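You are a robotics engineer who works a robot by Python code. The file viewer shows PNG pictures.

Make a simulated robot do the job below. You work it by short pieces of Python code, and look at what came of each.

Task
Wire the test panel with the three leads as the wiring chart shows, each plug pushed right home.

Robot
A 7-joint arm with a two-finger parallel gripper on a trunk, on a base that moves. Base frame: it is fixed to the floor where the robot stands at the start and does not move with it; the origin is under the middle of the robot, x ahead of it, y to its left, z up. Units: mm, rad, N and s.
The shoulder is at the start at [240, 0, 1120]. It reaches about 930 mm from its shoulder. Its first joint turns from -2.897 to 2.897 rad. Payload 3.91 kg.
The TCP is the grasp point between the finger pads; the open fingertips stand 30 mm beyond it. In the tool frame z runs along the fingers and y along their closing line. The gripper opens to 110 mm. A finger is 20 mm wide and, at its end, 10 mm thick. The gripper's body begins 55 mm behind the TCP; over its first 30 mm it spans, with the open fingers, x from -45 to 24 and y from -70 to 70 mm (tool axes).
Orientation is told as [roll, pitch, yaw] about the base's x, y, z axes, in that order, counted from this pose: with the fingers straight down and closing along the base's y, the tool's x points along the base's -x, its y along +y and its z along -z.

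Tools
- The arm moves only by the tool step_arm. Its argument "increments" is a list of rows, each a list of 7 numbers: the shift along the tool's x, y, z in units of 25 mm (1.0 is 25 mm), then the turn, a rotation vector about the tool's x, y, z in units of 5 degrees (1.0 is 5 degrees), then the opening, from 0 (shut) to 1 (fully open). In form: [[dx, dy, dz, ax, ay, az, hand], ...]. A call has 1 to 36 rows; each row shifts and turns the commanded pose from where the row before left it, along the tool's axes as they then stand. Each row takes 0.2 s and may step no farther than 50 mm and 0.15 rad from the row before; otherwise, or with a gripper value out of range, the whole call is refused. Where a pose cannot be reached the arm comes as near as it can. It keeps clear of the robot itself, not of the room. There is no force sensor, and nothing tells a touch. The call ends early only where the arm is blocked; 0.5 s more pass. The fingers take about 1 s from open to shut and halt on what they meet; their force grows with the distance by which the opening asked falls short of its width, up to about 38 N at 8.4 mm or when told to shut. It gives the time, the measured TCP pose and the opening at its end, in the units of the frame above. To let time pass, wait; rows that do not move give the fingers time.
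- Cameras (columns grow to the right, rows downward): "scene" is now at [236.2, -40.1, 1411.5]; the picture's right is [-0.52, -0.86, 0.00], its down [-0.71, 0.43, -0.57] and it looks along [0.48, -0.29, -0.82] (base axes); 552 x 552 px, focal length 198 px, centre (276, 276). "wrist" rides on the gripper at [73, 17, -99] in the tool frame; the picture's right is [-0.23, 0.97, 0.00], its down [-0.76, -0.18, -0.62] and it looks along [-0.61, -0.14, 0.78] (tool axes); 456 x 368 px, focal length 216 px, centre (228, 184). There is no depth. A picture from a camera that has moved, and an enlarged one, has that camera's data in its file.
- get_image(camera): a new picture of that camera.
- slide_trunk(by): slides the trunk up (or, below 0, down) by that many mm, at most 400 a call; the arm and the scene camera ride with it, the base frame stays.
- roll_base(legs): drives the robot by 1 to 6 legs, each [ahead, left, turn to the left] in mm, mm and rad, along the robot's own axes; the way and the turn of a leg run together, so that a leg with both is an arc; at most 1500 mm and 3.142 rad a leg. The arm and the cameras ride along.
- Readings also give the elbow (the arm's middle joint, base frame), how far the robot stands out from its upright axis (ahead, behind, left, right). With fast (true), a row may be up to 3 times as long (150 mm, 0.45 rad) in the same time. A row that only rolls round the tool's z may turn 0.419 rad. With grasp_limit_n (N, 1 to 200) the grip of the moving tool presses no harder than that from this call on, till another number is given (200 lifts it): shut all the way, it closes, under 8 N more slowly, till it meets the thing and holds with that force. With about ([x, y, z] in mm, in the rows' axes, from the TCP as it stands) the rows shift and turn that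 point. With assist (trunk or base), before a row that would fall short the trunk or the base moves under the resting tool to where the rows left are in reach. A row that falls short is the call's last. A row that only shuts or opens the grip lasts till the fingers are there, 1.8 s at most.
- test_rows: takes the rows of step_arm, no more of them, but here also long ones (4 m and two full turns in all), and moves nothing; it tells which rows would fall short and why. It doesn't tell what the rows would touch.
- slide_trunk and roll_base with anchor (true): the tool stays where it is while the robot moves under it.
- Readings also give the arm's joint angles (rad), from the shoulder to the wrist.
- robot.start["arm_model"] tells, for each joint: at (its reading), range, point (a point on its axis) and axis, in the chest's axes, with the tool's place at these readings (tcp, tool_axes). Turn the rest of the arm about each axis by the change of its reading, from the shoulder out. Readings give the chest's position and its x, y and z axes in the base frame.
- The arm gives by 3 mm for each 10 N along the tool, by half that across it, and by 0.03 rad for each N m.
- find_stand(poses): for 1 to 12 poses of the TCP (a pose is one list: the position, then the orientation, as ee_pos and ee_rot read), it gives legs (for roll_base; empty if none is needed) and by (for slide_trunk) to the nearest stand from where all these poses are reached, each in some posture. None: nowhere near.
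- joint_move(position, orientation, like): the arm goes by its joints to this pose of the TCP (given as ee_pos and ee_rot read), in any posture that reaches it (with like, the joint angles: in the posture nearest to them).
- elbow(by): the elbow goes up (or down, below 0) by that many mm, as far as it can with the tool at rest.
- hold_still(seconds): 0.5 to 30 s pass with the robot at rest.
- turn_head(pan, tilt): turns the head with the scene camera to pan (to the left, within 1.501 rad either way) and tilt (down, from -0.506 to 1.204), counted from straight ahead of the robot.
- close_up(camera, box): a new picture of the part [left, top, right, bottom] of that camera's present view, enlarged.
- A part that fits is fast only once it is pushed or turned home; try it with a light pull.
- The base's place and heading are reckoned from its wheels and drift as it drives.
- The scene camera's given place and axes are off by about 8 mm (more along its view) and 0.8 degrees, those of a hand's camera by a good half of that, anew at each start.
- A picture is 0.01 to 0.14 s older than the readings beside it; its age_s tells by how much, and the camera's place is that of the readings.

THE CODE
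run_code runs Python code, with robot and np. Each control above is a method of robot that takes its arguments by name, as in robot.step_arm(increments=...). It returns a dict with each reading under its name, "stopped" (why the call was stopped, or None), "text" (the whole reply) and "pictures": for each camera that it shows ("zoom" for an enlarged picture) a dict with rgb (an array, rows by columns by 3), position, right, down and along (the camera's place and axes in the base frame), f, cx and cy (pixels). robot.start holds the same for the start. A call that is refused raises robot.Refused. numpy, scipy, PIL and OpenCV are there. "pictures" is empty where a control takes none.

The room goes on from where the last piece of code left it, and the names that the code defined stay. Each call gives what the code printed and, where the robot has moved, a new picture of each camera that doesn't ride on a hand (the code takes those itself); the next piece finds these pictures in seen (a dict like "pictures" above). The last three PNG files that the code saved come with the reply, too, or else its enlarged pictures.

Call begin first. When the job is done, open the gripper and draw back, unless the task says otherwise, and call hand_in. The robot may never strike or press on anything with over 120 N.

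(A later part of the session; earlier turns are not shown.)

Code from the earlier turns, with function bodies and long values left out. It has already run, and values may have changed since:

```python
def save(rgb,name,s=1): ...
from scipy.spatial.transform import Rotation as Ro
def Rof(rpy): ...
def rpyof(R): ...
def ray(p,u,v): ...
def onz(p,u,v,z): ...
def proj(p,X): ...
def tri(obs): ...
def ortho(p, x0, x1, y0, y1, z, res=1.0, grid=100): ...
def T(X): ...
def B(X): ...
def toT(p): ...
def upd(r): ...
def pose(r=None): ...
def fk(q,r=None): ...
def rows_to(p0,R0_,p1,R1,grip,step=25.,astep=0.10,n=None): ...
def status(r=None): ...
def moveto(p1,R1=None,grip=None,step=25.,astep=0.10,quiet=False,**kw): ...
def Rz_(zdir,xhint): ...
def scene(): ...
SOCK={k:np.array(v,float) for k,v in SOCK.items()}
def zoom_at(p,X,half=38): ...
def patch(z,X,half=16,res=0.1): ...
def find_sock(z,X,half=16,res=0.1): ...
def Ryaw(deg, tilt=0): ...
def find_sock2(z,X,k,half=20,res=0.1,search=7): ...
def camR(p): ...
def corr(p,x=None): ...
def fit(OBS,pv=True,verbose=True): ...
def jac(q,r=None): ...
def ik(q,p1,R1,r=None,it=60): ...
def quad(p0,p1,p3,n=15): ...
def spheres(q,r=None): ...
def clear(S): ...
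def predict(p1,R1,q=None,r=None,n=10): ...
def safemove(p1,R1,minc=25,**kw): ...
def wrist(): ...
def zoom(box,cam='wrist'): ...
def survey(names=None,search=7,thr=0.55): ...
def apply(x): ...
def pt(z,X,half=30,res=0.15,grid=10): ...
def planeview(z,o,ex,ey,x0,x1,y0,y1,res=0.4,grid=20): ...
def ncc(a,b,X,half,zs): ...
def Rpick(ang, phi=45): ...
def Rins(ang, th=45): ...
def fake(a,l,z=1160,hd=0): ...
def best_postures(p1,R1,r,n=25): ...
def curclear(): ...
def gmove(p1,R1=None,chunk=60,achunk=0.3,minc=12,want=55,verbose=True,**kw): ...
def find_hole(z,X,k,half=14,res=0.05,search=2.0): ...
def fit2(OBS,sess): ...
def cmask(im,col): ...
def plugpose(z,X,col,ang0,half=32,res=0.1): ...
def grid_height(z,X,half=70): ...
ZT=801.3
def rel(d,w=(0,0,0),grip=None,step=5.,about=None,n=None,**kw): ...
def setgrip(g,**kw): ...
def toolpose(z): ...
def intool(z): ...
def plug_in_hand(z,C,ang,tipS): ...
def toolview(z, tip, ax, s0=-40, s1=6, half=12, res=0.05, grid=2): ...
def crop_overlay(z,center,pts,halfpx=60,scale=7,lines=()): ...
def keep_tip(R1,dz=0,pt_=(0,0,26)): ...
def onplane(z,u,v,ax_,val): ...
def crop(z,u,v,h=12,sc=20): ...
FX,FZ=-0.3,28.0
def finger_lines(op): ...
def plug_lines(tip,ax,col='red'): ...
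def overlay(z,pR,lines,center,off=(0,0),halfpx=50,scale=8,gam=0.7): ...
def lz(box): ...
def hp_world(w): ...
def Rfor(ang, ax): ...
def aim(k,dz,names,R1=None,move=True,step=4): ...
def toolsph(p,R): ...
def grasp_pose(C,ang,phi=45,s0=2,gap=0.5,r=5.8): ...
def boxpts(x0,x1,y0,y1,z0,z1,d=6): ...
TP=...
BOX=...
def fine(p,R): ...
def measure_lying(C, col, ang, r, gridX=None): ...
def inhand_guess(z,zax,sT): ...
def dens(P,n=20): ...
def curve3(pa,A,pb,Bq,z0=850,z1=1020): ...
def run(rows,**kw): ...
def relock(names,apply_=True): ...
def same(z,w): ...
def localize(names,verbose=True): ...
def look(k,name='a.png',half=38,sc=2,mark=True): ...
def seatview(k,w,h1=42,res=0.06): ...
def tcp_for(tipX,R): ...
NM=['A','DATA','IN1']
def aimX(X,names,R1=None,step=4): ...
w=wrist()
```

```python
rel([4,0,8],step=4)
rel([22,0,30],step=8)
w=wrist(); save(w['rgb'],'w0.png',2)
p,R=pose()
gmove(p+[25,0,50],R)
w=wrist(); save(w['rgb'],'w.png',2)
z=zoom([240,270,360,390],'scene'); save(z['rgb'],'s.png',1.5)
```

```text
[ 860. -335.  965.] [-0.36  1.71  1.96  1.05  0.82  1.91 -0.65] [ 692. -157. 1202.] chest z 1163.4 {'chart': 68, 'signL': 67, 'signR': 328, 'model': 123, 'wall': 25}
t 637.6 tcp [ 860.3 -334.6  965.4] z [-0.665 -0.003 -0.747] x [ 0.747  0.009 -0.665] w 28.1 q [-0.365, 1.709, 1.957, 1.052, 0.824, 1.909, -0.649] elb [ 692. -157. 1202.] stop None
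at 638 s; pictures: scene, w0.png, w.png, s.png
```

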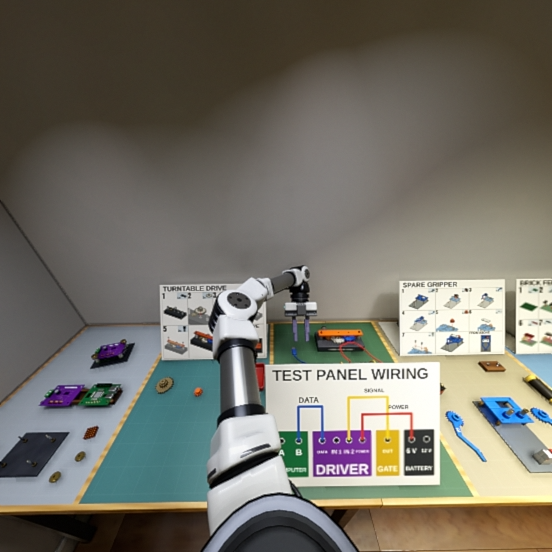

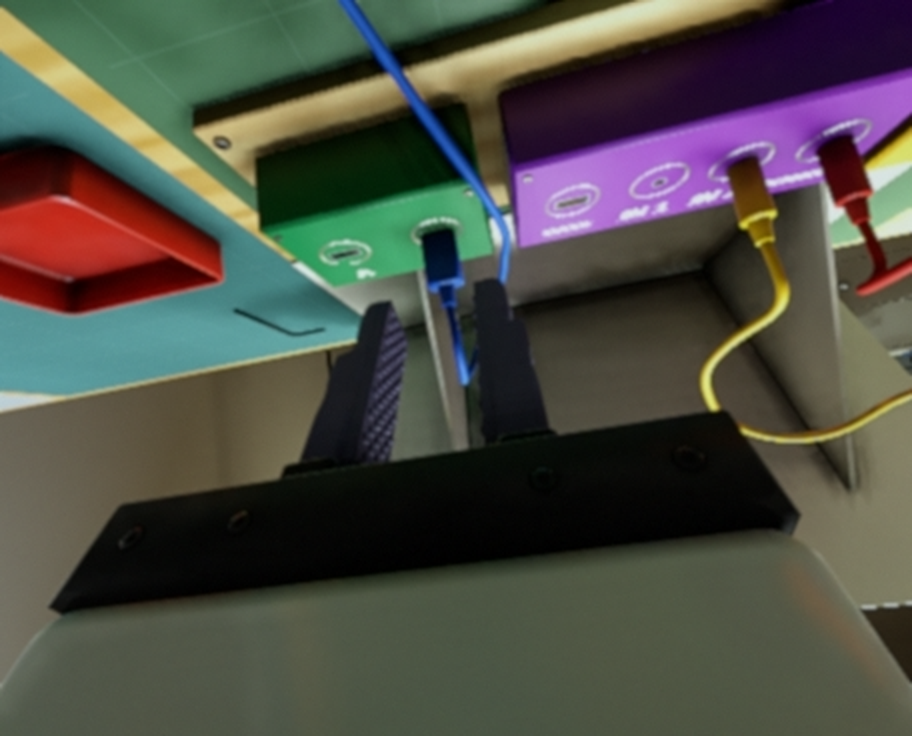

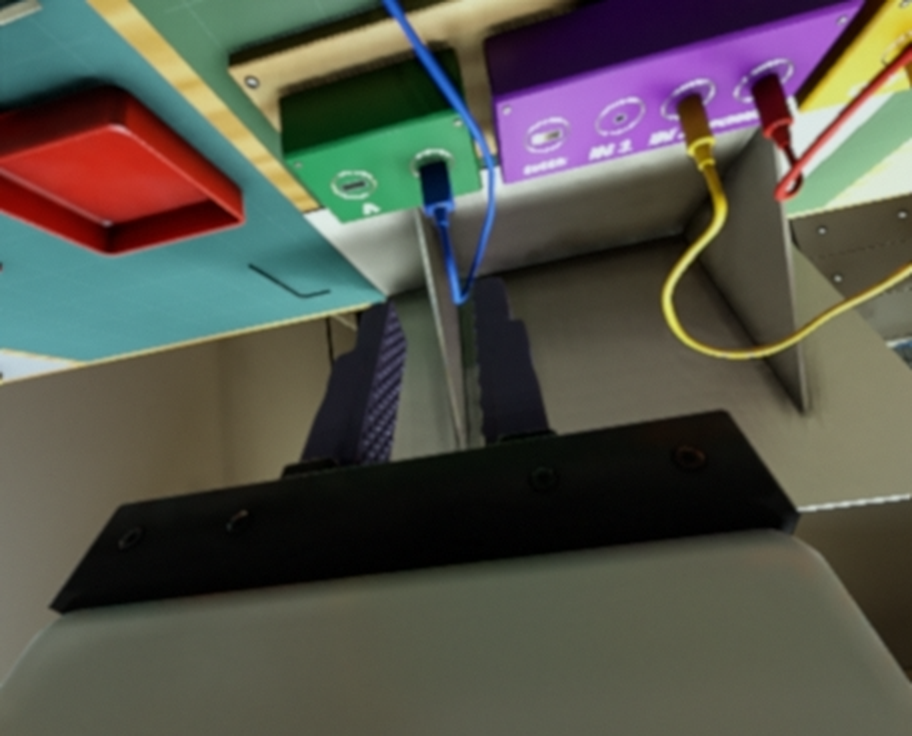

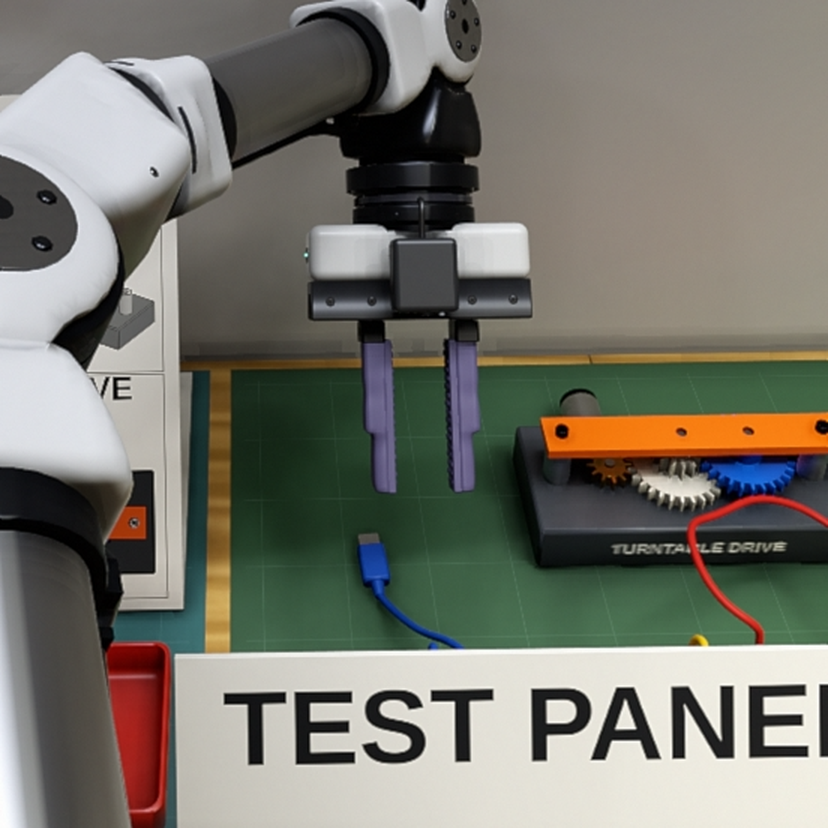

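```python
print(BOX)
gmove([850,-335,1000],Rins(0,15))
gmove([880,-320,960],Rpick(0,0))
w=wrist(); save(w['rgb'],'w.png',2)
save(ortho(w,800,1060,-450,-200,805,0.33,50),'o.png')
```

```text
{'panel': [752, 822, -680, -270, 800, 848], 'mbase': [903, 1000, -612, -415, 800, 832], 'bar': [932, 963, -602, -419, 830, 877], 'table': [480, 1080, -1200, 600, 700, 802], 'tray': [745, 845, -208, -92, 800, 826], 'gearB': [735, 792, 122, 180, 800, 830], 'gearO': [728, 753, 10, 37, 800, 820]}
[ 854. -334.  981.] [-0.48  1.82  1.91  1.32  0.9   1.69 -0.73] [ 673. -122. 1240.] chest z 1163.4 {'chart': 118, 'signL': 91, 'signR': 332, 'model': 138, 'wall': 70}
[ 851. -336. 1001.] [-0.59  1.92  1.86  1.54  1.    1.5  -0.82] [ 647.  -94. 1276.] chest z 1163.4 {'chart': 156, 'signL': 115, 'signR': 340, 'model': 148, 'wall': 100}
t 639.6 tcp [ 851.4 -335.9 1000.7] z [-0.264 -0.002 -0.965] x [ 0.965  0.002 -0.264] w 28.1 q [-0.586, 1.922, 1.857, 1.536, 0.997, 1.496, -0.819] elb [ 647.  -94. 1276.] stop None
[ 880. -319.  961.] [-0.65  1.92  1.91  1.66  1.23  1.23 -0.88] [ 640.  -74. 1278.] chest z 1163.4 {'chart': 147, 'signL': 83, 'signR': 348, 'model': 119, 'wall': 98}
t 640.6 tcp [ 880.2 -318.8  960.6] z [ 0.     0.002 -1.   ] x [ 1.    -0.008  0.   ] w 28.1 q [-0.648, 1.922, 1.908, 1.658, 1.229, 1.225, -0.885] elb [ 640.  -74. 1278.] stop None
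at 641 s; pictures: scene, w.png, o.png
```

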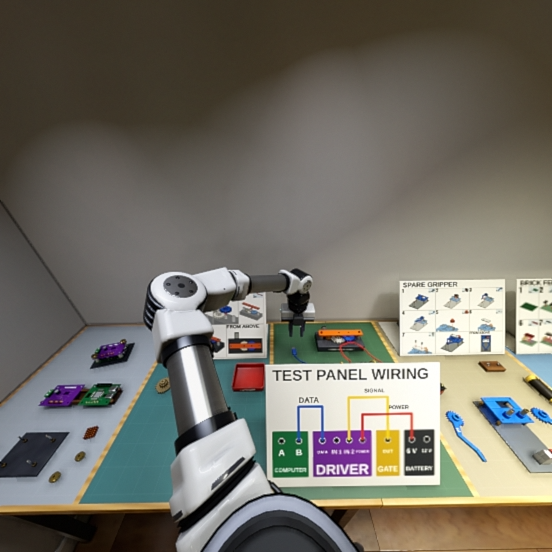

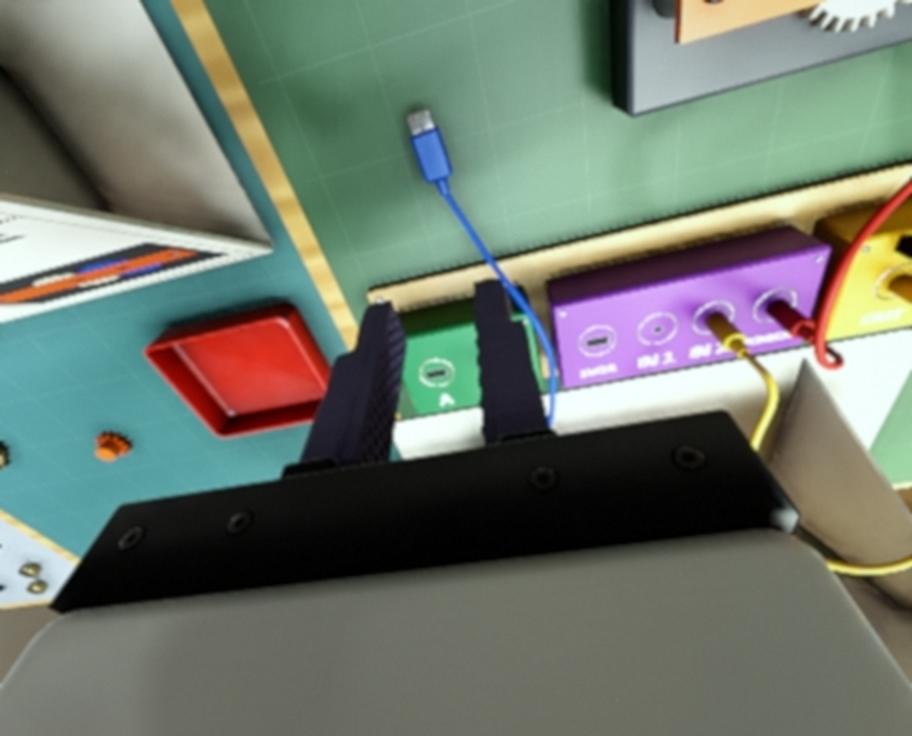

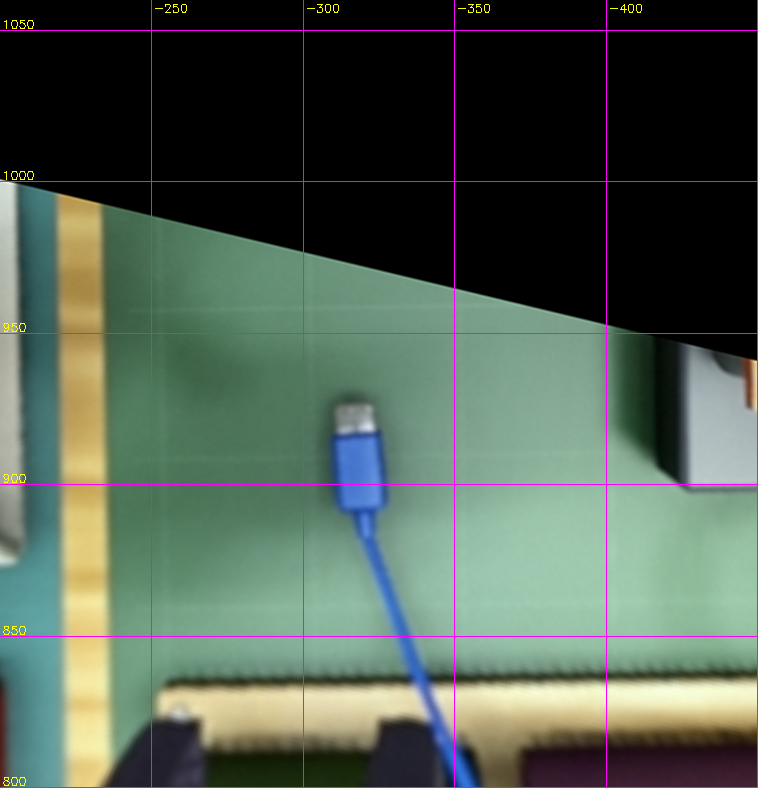

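```python
print({k:(P.min(0).round(0),P.max(0).round(0)) for k,P in TP.items()})
for k,s in (('B',8),('IN2',8),('PWR',8)):
    c=SOCK[k]; BOX['p'+k]=[c[0]-s,c[0]+s,c[1]-s,c[1]+s,800,c[2]+45]
for a_ in (960,975,990):
  for l_ in (-295,-305,-320):
    for an in (0,10,20,30):
        pg,Rg=grasp_pose([a_,l_,805.5],an,48,2.5,0.3,4); f=fine(pg,Rg); f.pop('table',0)
        print(a_,l_,an,f)
```

```text
{'rail': (array([-25., -62., -74.]), array([ 25.,  62., -52.])), 'body': (array([ -27.,  -60., -107.]), array([ 27.,  60., -74.])), 'motor': (array([-46., -20., -93.]), array([-24.,  20., -56.])), 'flange': (array([ -33.,  -33., -180.]), array([  33.,   33., -107.])), 'cam': (array([  63.,    3., -130.]), array([ 95.,  33., -97.]))}
960 -295 0 {'panel': (22, 'motor'), 'tray': (48, 'body'), 'pB': (19, 'flange'), 'signL': 11}
960 -295 10 {'panel': (20, 'motor'), 'mbase': (48, 'rail'), 'bar': (55, 'rail'), 'tray': (53, 'rail'), 'pB': (21, 'flange'), 'signL': 19}
960 -295 20 {'panel': (22, 'motor'), 'mbase': (39, 'rail'), 'bar': (45, 'rail'), 'pB': (19, 'flange'), 'signL': 30}
960 -295 30 {'panel': (27, 'motor'), 'mbase': (32, 'rail'), 'bar': (31, 'rail'), 'pB': (22, 'flange'), 'signL': 42}
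960 -305 0 {'panel': (22, 'motor'), 'mbase': (52, 'rail'), 'bar': (54, 'rail'), 'tray': (54, 'rail'), 'pB': (19, 'flange'), 'signL': 21}
960 -305 10 {'panel': (20, 'motor'), 'mbase': (39, 'rail'), 'bar': (45, 'rail'), 'pB': (20, 'flange'), 'signL': 29}
960 -305 20 {'panel': (22, 'motor'), 'mbase': (29, 'rail'), 'bar': (36, 'rail'), 'pB': (18, 'flange'), 'signL': 39}
960 -305 30 {'panel': (27, 'motor'), 'mbase': (23, 'rail'), 'bar': (23, 'rail'), 'pB': (24, 'flange'), 'pIN2': (56, 'flange'), 'signL': 51}
960 -320 0 {'panel': (22, 'motor'), 'mbase': (39, 'rail'), 'bar': (39, 'rail'), 'pB': (19, 'flange'), 'signL': 36}
960 -320 10 {'panel': (20, 'motor'), 'mbase': (25, 'rail'), 'bar': (31, 'rail'), 'pB': (18, 'flange'), 'signL': 44}
960 -320 20 {'panel': (22, 'motor'), 'mbase': (17, 'rail'), 'bar': (21, 'rail'), 'pB': (18, 'flange'), 'pIN2': (56, 'flange'), 'signL': 54}
960 -320 30 {'panel': (27, 'motor'), 'mbase': (13, 'rail'), 'bar': (10, 'rail'), 'pB': (33, 'flange'), 'pIN2': (48, 'flange')}
975 -295 0 {'panel': (36, 'motor'), 'mbase': (59, 'rail'), 'tray': (56, 'body'), 'pB': (29, 'flange'), 'signL': 11}
975 -295 10 {'panel': (34, 'motor'), 'mbase': (48, 'rail'), 'bar': (53, 'rail'), 'pB': (31, 'flange'), 'signL': 21}
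975 -295 20 {'panel': (36, 'motor'), 'mbase': (39, 'rail'), 'bar': (40, 'rail'), 'pB': (29, 'flange'), 'signL': 29}
975 -295 30 {'panel': (38, 'body'), 'mbase': (32, 'rail'), 'bar': (26, 'body'), 'pB': (33, 'flange'), 'signL': 39}
975 -305 0 {'panel': (36, 'motor'), 'mbase': (50, 'rail'), 'bar': (52, 'rail'), 'pB': (29, 'flange'), 'signL': 21}
975 -305 10 {'panel': (34, 'motor'), 'mbase': (38, 'rail'), 'bar': (43, 'rail'), 'pB': (30, 'flange'), 'signL': 30}
975 -305 20 {'panel': (36, 'motor'), 'mbase': (29, 'rail'), 'bar': (30, 'rail'), 'pB': (28, 'flange'), 'signL': 39}
975 -305 30 {'panel': (38, 'body'), 'mbase': (23, 'rail'), 'bar': (16, 'rail'), 'pB': (36, 'flange'), 'signL': 49}
975 -320 0 {'panel': (36, 'motor'), 'mbase': (35, 'rail'), 'bar': (37, 'rail'), 'pB': (29, 'flange'), 'signL': 36}
975 -320 10 {'panel': (34, 'motor'), 'mbase': (25, 'rail'), 'bar': (28, 'rail'), 'pB': (28, 'flange'), 'signL': 45}
975 -320 20 {'panel': (36, 'motor'), 'mbase': (17, 'rail'), 'bar': (16, 'rail'), 'pB': (28, 'flange'), 'signL': 54}
975 -320 30 {'panel': (38, 'body'), 'mbase': (13, 'rail'), 'bar': (2, 'rail'), 'pB': (43, 'flange'), 'pIN2': (59, 'flange')}
990 -295 0 {'panel': (51, 'motor'), 'mbase': (59, 'rail'), 'pB': (39, 'flange'), 'signL': 12}
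990 -295 10 {'panel': (49, 'motor'), 'mbase': (48, 'rail'), 'bar': (50, 'rail'), 'pB': (41, 'flange'), 'signL': 23}
990 -295 20 {'panel': (50, 'body'), 'mbase': (39, 'rail'), 'bar': (35, 'rail'), 'pB': (39, 'flange'), 'signL': 33}
990 -295 30 {'panel': (49, 'body'), 'mbase': (32, 'rail'), 'bar': (18, 'body'), 'pB': (44, 'flange'), 'signL': 41}
990 -305 0 {'panel': (51, 'motor'), 'mbase': (50, 'rail'), 'bar': (52, 'rail'), 'pB': (39, 'flange'), 'signL': 22}
990 -305 10 {'panel': (49, 'motor'), 'mbase': (38, 'rail'), 'bar': (40, 'rail'), 'pB': (40, 'flange'), 'signL': 32}
990 -305 20 {'panel': (50, 'body'), 'mbase': (29, 'rail'), 'bar': (26, 'rail'), 'pB': (38, 'flange'), 'signL': 42}
990 -305 30 {'panel': (49, 'body'), 'mbase': (23, 'rail'), 'bar': (10, 'body'), 'pB': (47, 'flange'), 'signL': 51}
990 -320 0 {'panel': (51, 'motor'), 'mbase': (35, 'rail'), 'bar': (37, 'rail'), 'pB': (39, 'flange'), 'signL': 36}
990 -320 10 {'panel': (49, 'motor'), 'mbase': (25, 'rail'), 'bar': (25, 'rail'), 'pB': (38, 'flange'), 'signL': 47}
990 -320 20 {'panel': (50, 'body'), 'mbase': (17, 'rail'), 'bar': (11, 'rail'), 'pB': (38, 'flange'), 'signL': 57}
990 -320 30 {'panel': (49, 'body'), 'mbase': (13, 'rail'), 'bar': (0, 'rail'), 'pB': (54, 'flange')}
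at 641 s; pictures: none, as the robot has not moved
```

```python
z=zoom_at(w,[904,-318,805.5],40)
C,ang,wd,v=plugpose(z,[904,-318,ZT+4],'blue',5); print(C,ang,wd,ZT)
pg,Rg=grasp_pose(C,ang,15,s0=5,gap=0.5,r=4); print(pg,fine(pg,Rg))
p2,R2=grasp_pose([985,-303,C[2]],18,15,s0=5,gap=0.5,r=4); print(p2,fine(p2,R2),predict(p2+[0,0,30],R2)[1:])
setgrip(0.3)
gmove(pg+[0,0,70],Rg)
gmove(pg+[0,0,12],Rg)
m=measure_lying(C,'blue',ang,4,gridX=C+[40,0,0])
w=wrist(); save(w['rgb'],'w.png',2); save(m['view'],'v.png')
```

```text
[ 903.801 -318.703  805.3  ] 5.189883231229101 16.65070858014551 801.3
[ 901.852 -318.88   831.512] {'panel': (32, 'motor'), 'bar': (43, 'rail'), 'pB': (44, 'motor'), 'signL': 35}
[ 983.139 -303.605  831.512] {'mbase': (59, 'rail'), 'bar': (45, 'rail'), 'signL': 30} (np.float64(8.246734228347473e-07), {'chart': 97, 'signL': 23, 'signR': 343, 'model': 62, 'wall': 24})
[ 891. -320.  932.] [-0.64  1.92  1.97  1.72  1.38  1.08 -1.03] [ 639.  -74. 1269.] chest z 1163.4 {'chart': 128, 'signL': 72, 'signR': 343, 'model': 101, 'wall': 101}
[ 901. -320.  900.] [-0.63  1.9   2.05  1.76  1.58  0.95 -1.22] [ 646.  -75. 1264.] chest z 1163.4 {'chart': 106, 'signL': 59, 'signR': 341, 'model': 92, 'wall': 105}
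t 643.4 tcp [ 900.9 -319.6  899.9] z [ 0.259  0.022 -0.966] x [0.962 0.085 0.26 ] w 32.7 q [-0.627, 1.902, 2.047, 1.761, 1.578, 0.951, -1.223] elb [ 646.  -75. 1264.] stop None
[ 904. -317.  844.] [-0.58  1.82  2.14  1.71  1.67  0.88 -1.28] [ 656.  -83. 1232.] chest z 1165.2 {'chart': 85, 'signL': 40, 'signR': 338, 'model': 56, 'wall': 104}
t 644.4 tcp [ 904.3 -316.8  844.4] z [ 0.257  0.025 -0.966] x [0.962 0.093 0.258] w 32.7 q [-0.581, 1.817, 2.14, 1.714, 1.67, 0.885, -1.276] elb [ 656.  -83. 1232.] stop None
table 802.78 (np.float64(50.44999999999988), np.float64(0.7500000000000001)) C [ 897.99 -320.15  806.78] ang 3.89 wd 16.46 corner gap 11.45 s0 12.12 side 2.21 yaw err 1.57
at 644 s; pictures: scene, w.png, v.png
```

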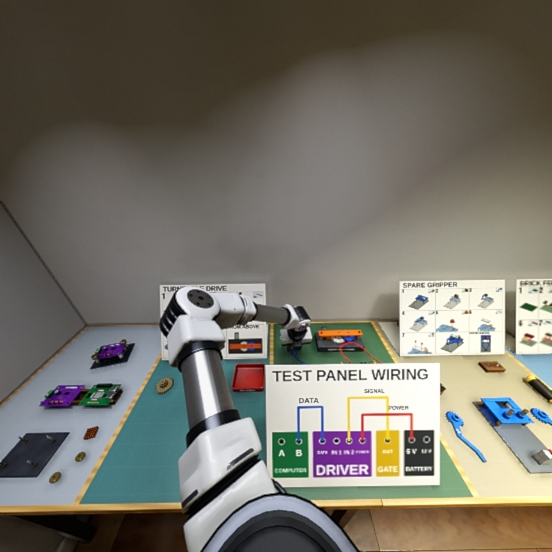

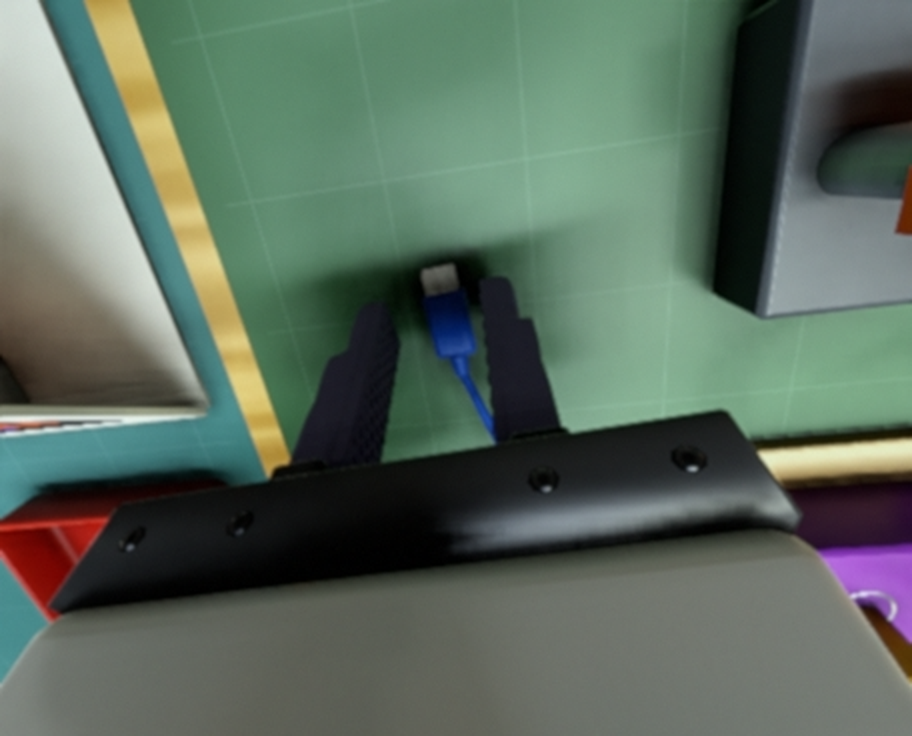

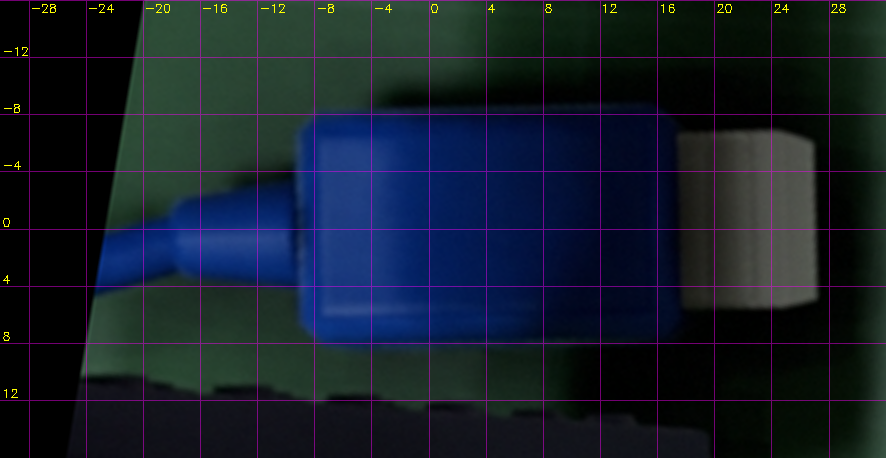

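```python
rel(-m['N']*1.9+m['D']*(-2.5)+[0,0,0.7-m['gap']],step=4)
status()
setgrip(0); status()
pG,RG=pose()
w=wrist(); save(w['rgb'],'w.png',2)
z=zoom([165,96,285,193]); save(z['rgb'],'z.png',2)
```

```text
t 645.2 tcp [ 901.3 -318.7  833.6] z [ 0.257  0.023 -0.966] x [0.962 0.093 0.258] w 32.7 q [-0.572, 1.801, 2.152, 1.712, 1.693, 0.876, -1.297] elb [ 659.  -89. 1227.] stop None
t 646.2 tcp [ 901.3 -318.7  833.6] z [ 0.257  0.023 -0.966] x [0.962 0.093 0.258] w 14.6 q [-0.572, 1.801, 2.152, 1.712, 1.695, 0.876, -1.297] elb [ 659.  -89. 1227.] stop None
at 646 s; pictures: scene, w.png, z.png
```

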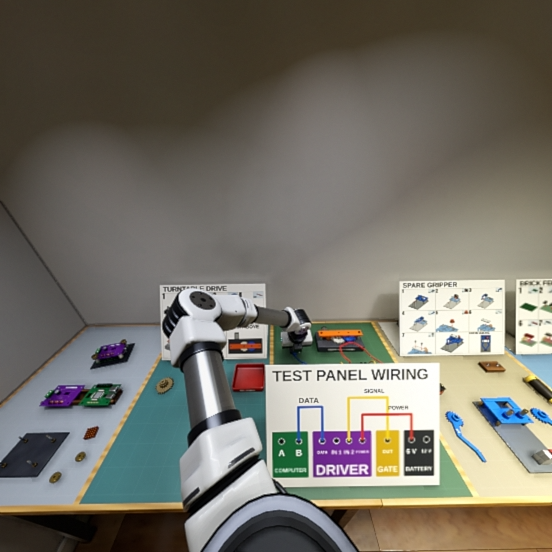

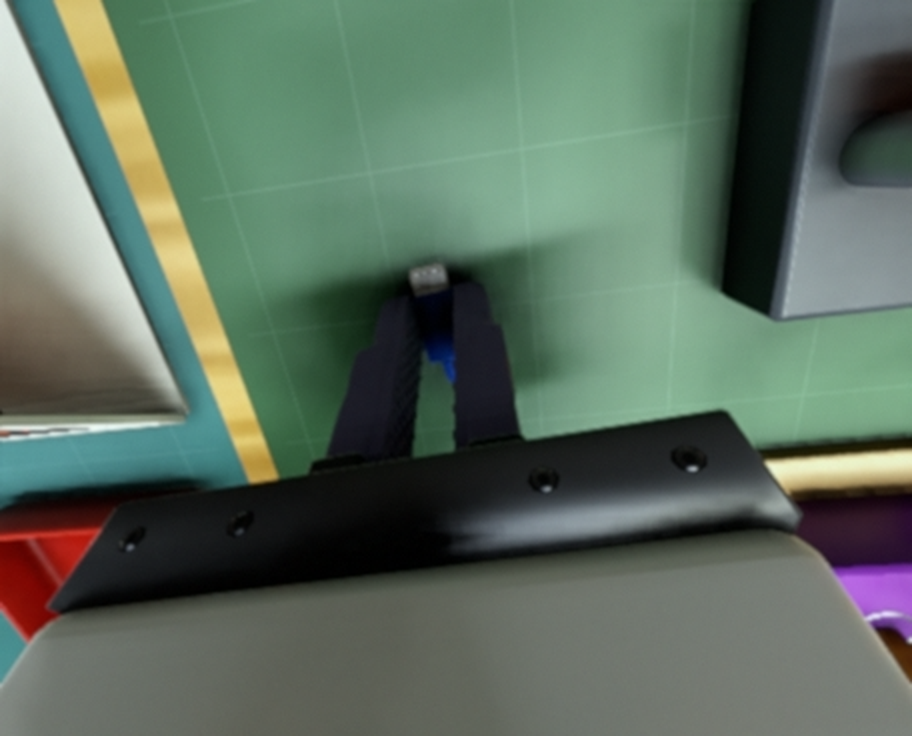

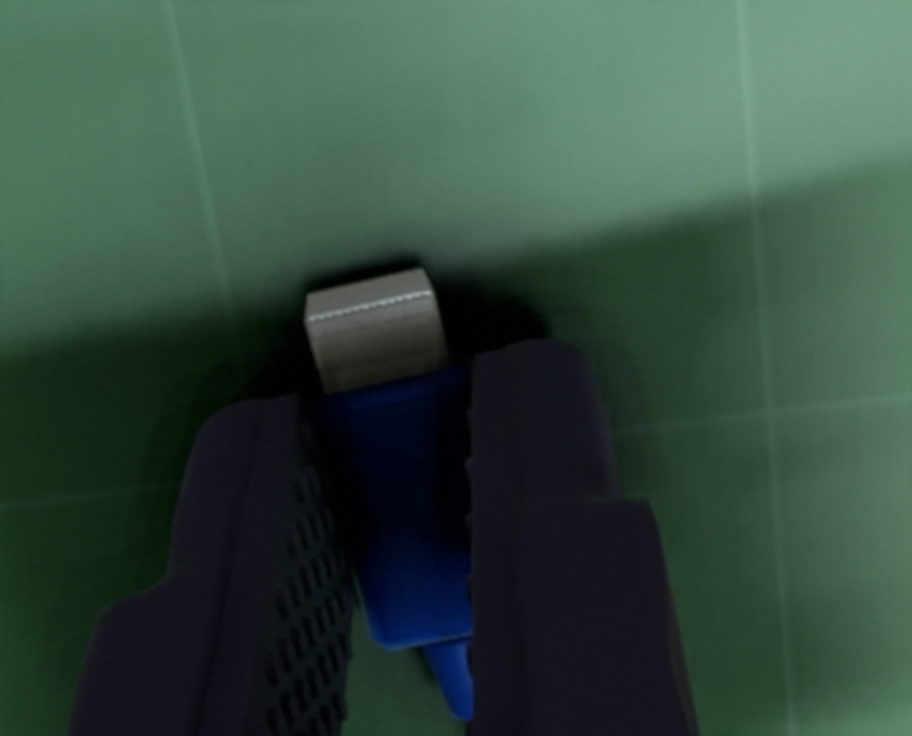

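```python
gmove(pG+[0,0,30],RG,step=10)
R2=Ro.from_rotvec([0,0,np.radians(18-5.5)]).as_matrix()@RG
p2=np.array([983.,-303.6,pG[2]])
gmove((pG+p2)/2+[0,0,35],Ro.from_rotvec([0,0,np.radians(6)]).as_matrix()@RG,step=10)
w=wrist(); save(w['rgb'],'w.png',2)
z=zoom([240,280,360,400],'scene'); save(z['rgb'],'s.png',1.5)
```

```text
[ 901. -320.  864.] [-0.59  1.85  2.11  1.74  1.64  0.91 -1.27] [ 654.  -82. 1243.] chest z 1165.1 {'chart': 92, 'signL': 49, 'signR': 336, 'model': 66, 'wall': 106}
t 647.4 tcp [ 900.6 -320.2  864.2] z [ 0.257  0.023 -0.966] x [0.962 0.093 0.258] w 14.6 q [-0.593, 1.85, 2.108, 1.738, 1.641, 0.908, -1.271] elb [ 654.  -82. 1243.] stop None
[ 941. -313.  868.] [-0.55  1.81  2.1   1.57  1.58  0.95 -1.24] [ 659.  -97. 1234.] chest z 1165.1 {'chart': 102, 'signL': 28, 'signR': 340, 'model': 62, 'wall': 64}
t 648.7 tcp [ 941.4 -312.5  868. ] z [ 0.254  0.048 -0.966] x [0.947 0.191 0.259] w 14.6 q [-0.548, 1.813, 2.1, 1.574, 1.58, 0.949, -1.243] elb [ 659.  -97. 1234.] stop None
at 649 s; pictures: scene, w.png, s.png
```

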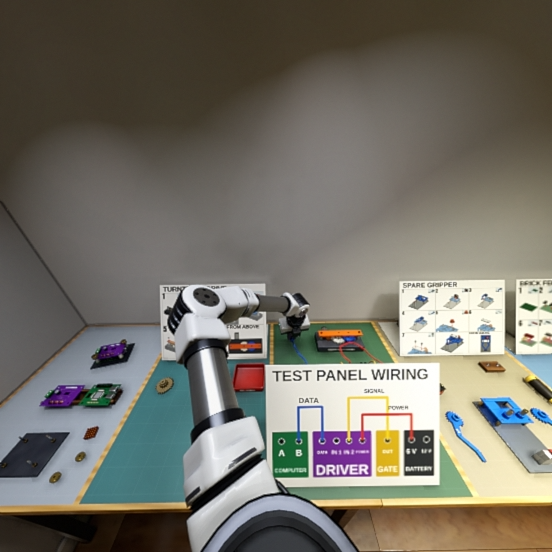

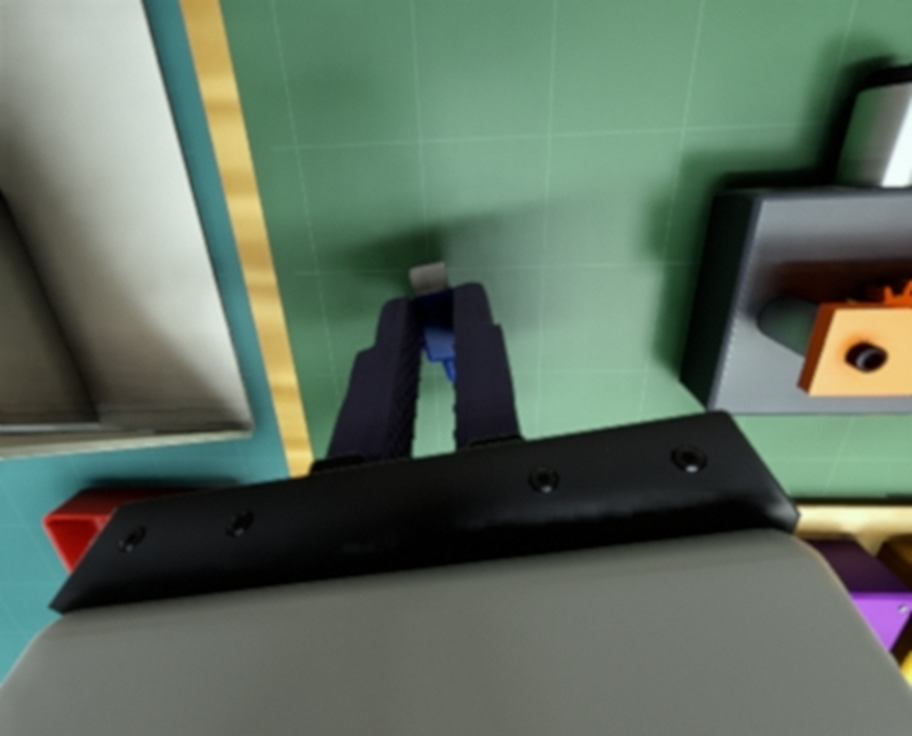

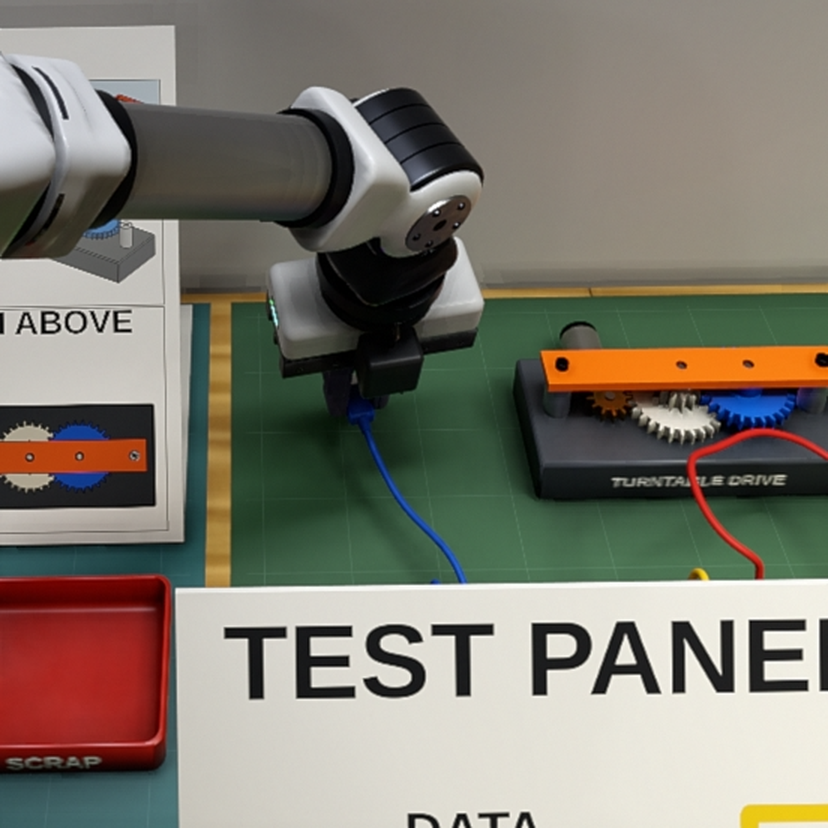

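```python
p2=np.array([979.,-306,pG[2]])
gmove(p2+[0,0,25],R2,step=8)
gmove(p2+[0,0,4],R2,step=8)
zz=zoom([120,0,340,178]); zt,b=grid_height(zz,p2+[35,10,0],50); p,R=toolpose(zz); print(zt,b,(p+R@[FX-10,0,FZ])[2]-zt)
w=wrist(); save(w['rgb'],'w.png',2)
z=zoom([240,280,360,400],'scene'); save(z['rgb'],'s.png',1.5)
```

```text
[ 981. -305.  859.] [-0.48  1.76  2.11  1.4   1.55  0.98 -1.24] [ 676. -117. 1214.] chest z 1165.2 {'chart': 96, 'signL': 27, 'signR': 345, 'model': 60, 'wall': 27}
t 650.0 tcp [ 981.3 -305.   858.6] z [ 0.253  0.081 -0.964] x [0.918 0.295 0.266] w 14.6 q [-0.48, 1.758, 2.108, 1.395, 1.548, 0.984, -1.244] elb [ 676. -117. 1214.] stop None
[ 977. -306.  837.] [-0.47  1.72  2.13  1.38  1.56  0.96 -1.26] [ 677. -118. 1200.] chest z 1165.2 {'chart': 86, 'signL': 29, 'signR': 345, 'model': 49, 'wall': 28}
t 651.0 tcp [ 977.4 -305.9  837.4] z [ 0.242  0.076 -0.967] x [0.918 0.305 0.253] w 14.6 q [-0.471, 1.723, 2.126, 1.379, 1.562, 0.965, -1.257] elb [ 677. -118. 1200.] stop None
801.2999999999997 (np.float64(2278.6500750549144), np.float64(49.99999999999991), np.float64(0.7500000000000001)) 6.419785011192403
at 651 s; pictures: scene, w.png, s.png
```

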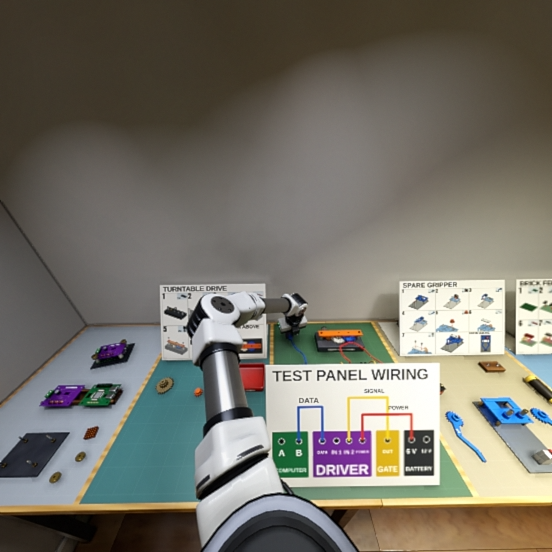

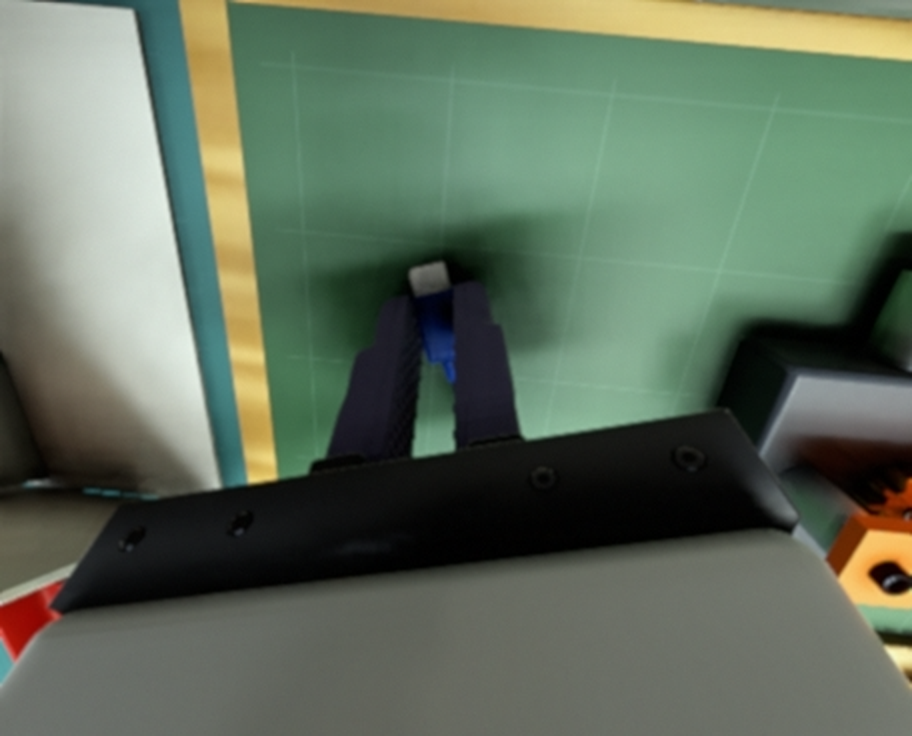

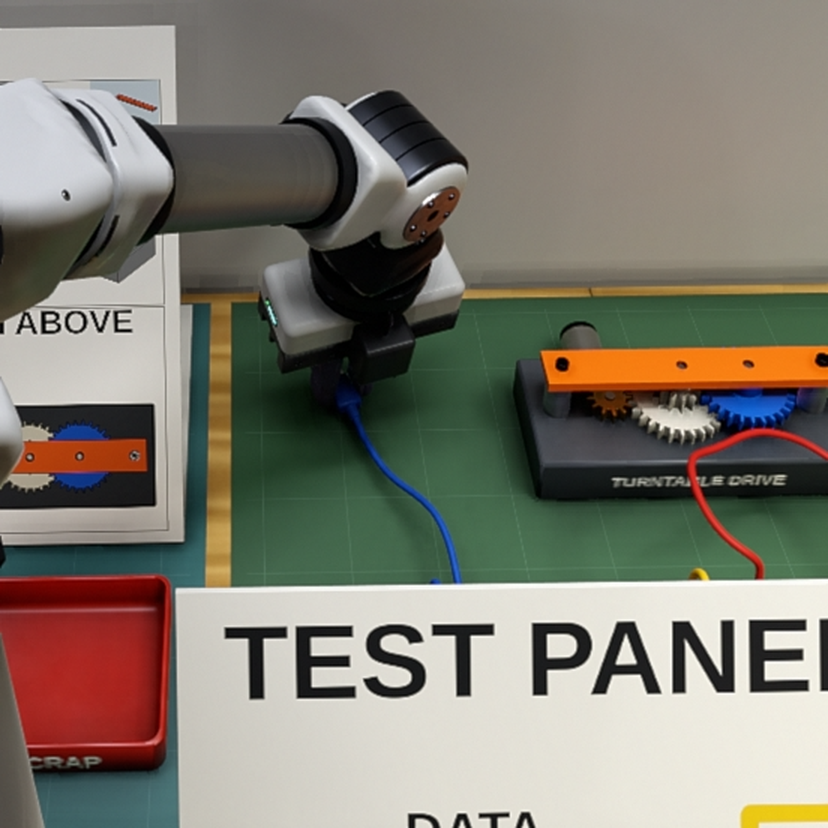

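```python
rel([0,0,-5.0],step=2.5); status()
setgrip(0.3); upd(robot.hold_still(seconds=0.5))
w=wrist(); save(w['rgb'],'w0.png',2)
rel([-3,-1,25],step=8)
w=wrist(); 
z=zoom_at(w,[980,-306,805.5],40)
C,ang,wd,v=plugpose(z,[980,-306,ZT+4],'blue',18); print(C,ang,wd); save(v,'v.png'); save(w['rgb'],'w.png',2)
```

```text
t 651.8 tcp [ 978.2 -305.1  832.6] z [ 0.24   0.075 -0.968] x [0.919 0.305 0.251] w 14.6 q [-0.469, 1.714, 2.129, 1.37, 1.564, 0.962, -1.253] elb [ 680. -118. 1198.] stop None
[ 965.206 -311.659  805.3  ] 22.76576136914726 16.879307231879274
at 654 s; pictures: scene, w0.png, v.png, w.png
```

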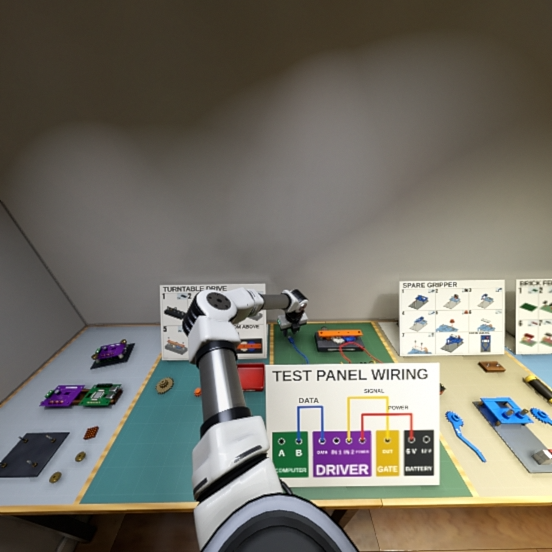

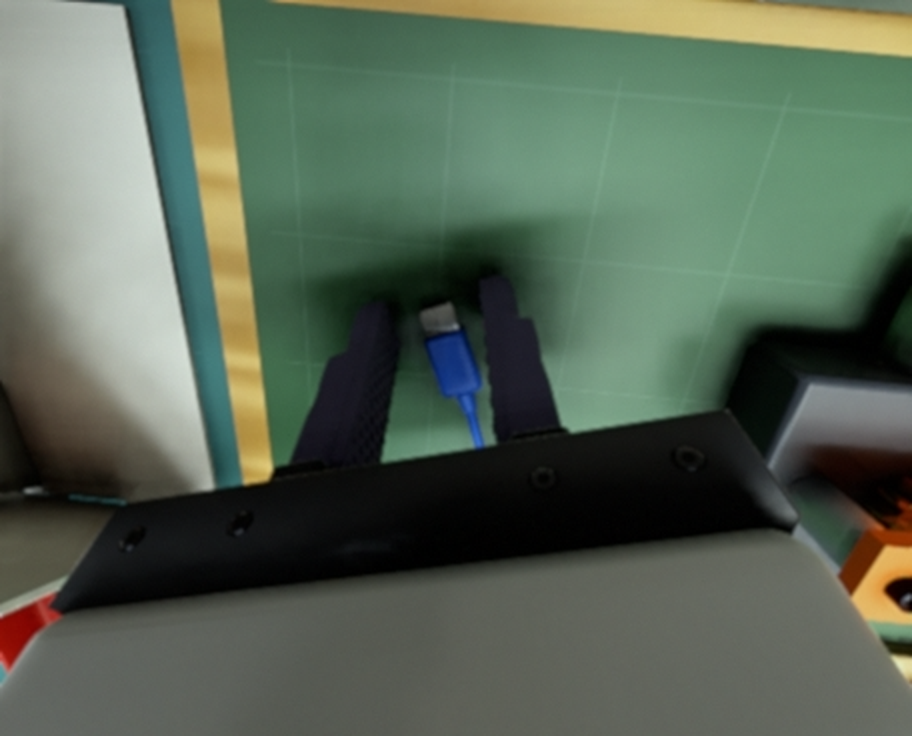

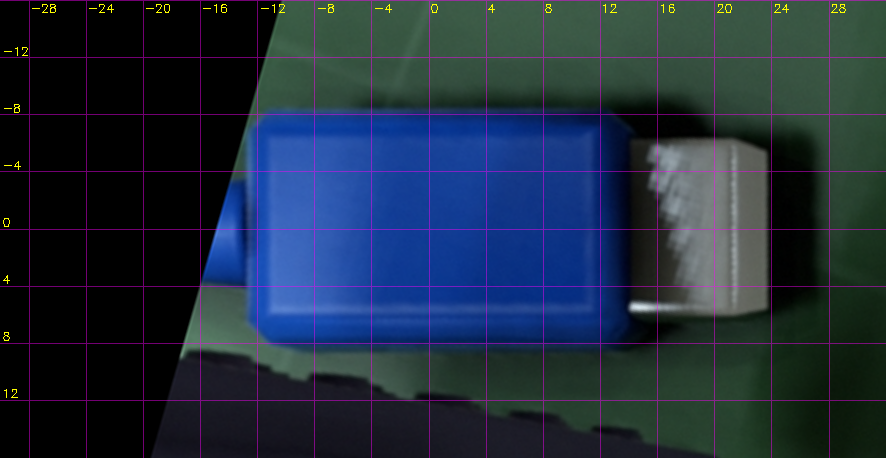

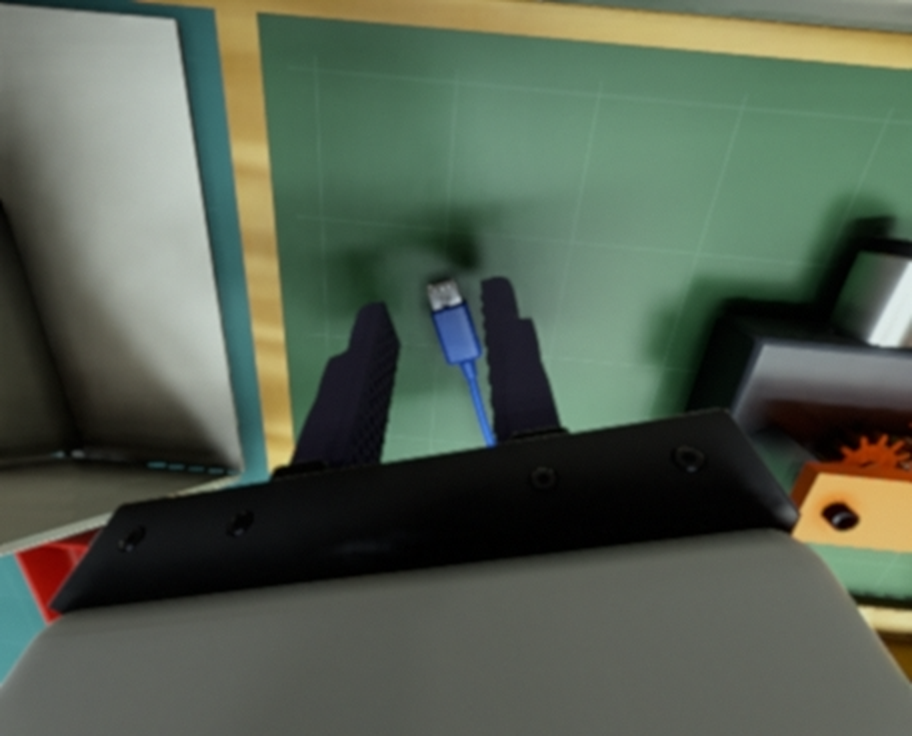

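```python
pg,Rg=grasp_pose(C,ang,48,s0=2.5,gap=0.3,r=4); print(pg,fine(pg,Rg),fine(pg+[0,0,30],Rg))
print(predict(pg+[0,0,40],Rg))
q,e,m_=predict(pg+[0,0,40],Rg); print(predict(pg,Rg,q=q))
```

```text
[ 948.509 -318.666  827.99 ] {'panel': (28, 'motor'), 'mbase': (22, 'rail'), 'bar': (24, 'rail'), 'table': (29, 'motor'), 'pB': (22, 'flange'), 'signL': 48} {'panel': (46, 'motor'), 'mbase': (46, 'rail'), 'bar': (24, 'rail'), 'table': (59, 'motor'), 'pB': (43, 'flange'), 'signL': 52}
(array([-0.403,  1.861,  2.294,  1.794,  2.353,  1.116, -2.191]), np.float64(8.045165847744402e-06), {'chart': 67, 'signL': 27, 'signR': 316, 'model': 32, 'wall': 40})
(array([-0.377,  1.778,  2.336,  1.739,  2.42 ,  1.112, -2.228]), np.float64(7.888948729575592e-05), {'chart': 49, 'signL': 55, 'signR': 315, 'model': 23, 'wall': 101})
at 654 s; pictures: none, as the robot has not moved
```

```python
gmove(pg+[8,6,50],Rpick(20,32),achunk=0.2)
gmove(pg+[0,0,40],Rg,achunk=0.2)
print(fine(*pose()))
w=wrist(); save(w['rgb'],'w0.png',2)
z=zoom([240,280,360,400],'scene'); save(z['rgb'],'s.png',1.5)
```

```text
[ 965. -311.  869.] [-0.49  1.83  2.16  1.57  1.74  0.92 -1.51] [ 670. -115. 1241.] chest z 1165.2 {'chart': 99, 'signL': 31, 'signR': 337, 'model': 56, 'wall': 60}
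[ 957. -312.  877.] [-0.51  1.84  2.16  1.69  2.01  0.97 -1.77] [ 669. -107. 1245.] chest z 1167.2 {'chart': 90, 'signL': 43, 'signR': 331, 'model': 53, 'wall': 88}
t 655.8 tcp [ 957.2 -311.7  877.1] z [ 0.502  0.181 -0.846] x [0.793 0.293 0.534] w 32.8 q [-0.508, 1.841, 2.157, 1.689, 2.009, 0.974, -1.772] elb [ 669. -107. 1245.] stop None
[ 953. -315.  872.] [-0.48  1.83  2.2   1.75  2.21  1.05 -1.97] [ 672. -118. 1242.] chest z 1167.2 {'chart': 77, 'signL': 52, 'signR': 324, 'model': 42, 'wall': 99}
[ 949. -319.  868.] [-0.45  1.8   2.23  1.79  2.39  1.16 -2.14] [ 678. -127. 1229.] chest z 1167.2 {'chart': 60, 'signL': 62, 'signR': 316, 'model': 32, 'wall': 103}
t 657.2 tcp [ 949.  -318.8  867.6] z [ 0.684  0.284 -0.672] x [0.62  0.26  0.741] w 32.8 q [-0.447, 1.805, 2.232, 1.791, 2.388, 1.157, -2.14] elb [ 678. -127. 1229.] stop None
{'panel': (53, 'motor'), 'mbase': (55, 'rail'), 'bar': (25, 'rail'), 'pB': (51, 'flange'), 'signL': 53}
at 657 s; pictures: scene, w0.png, s.png
```

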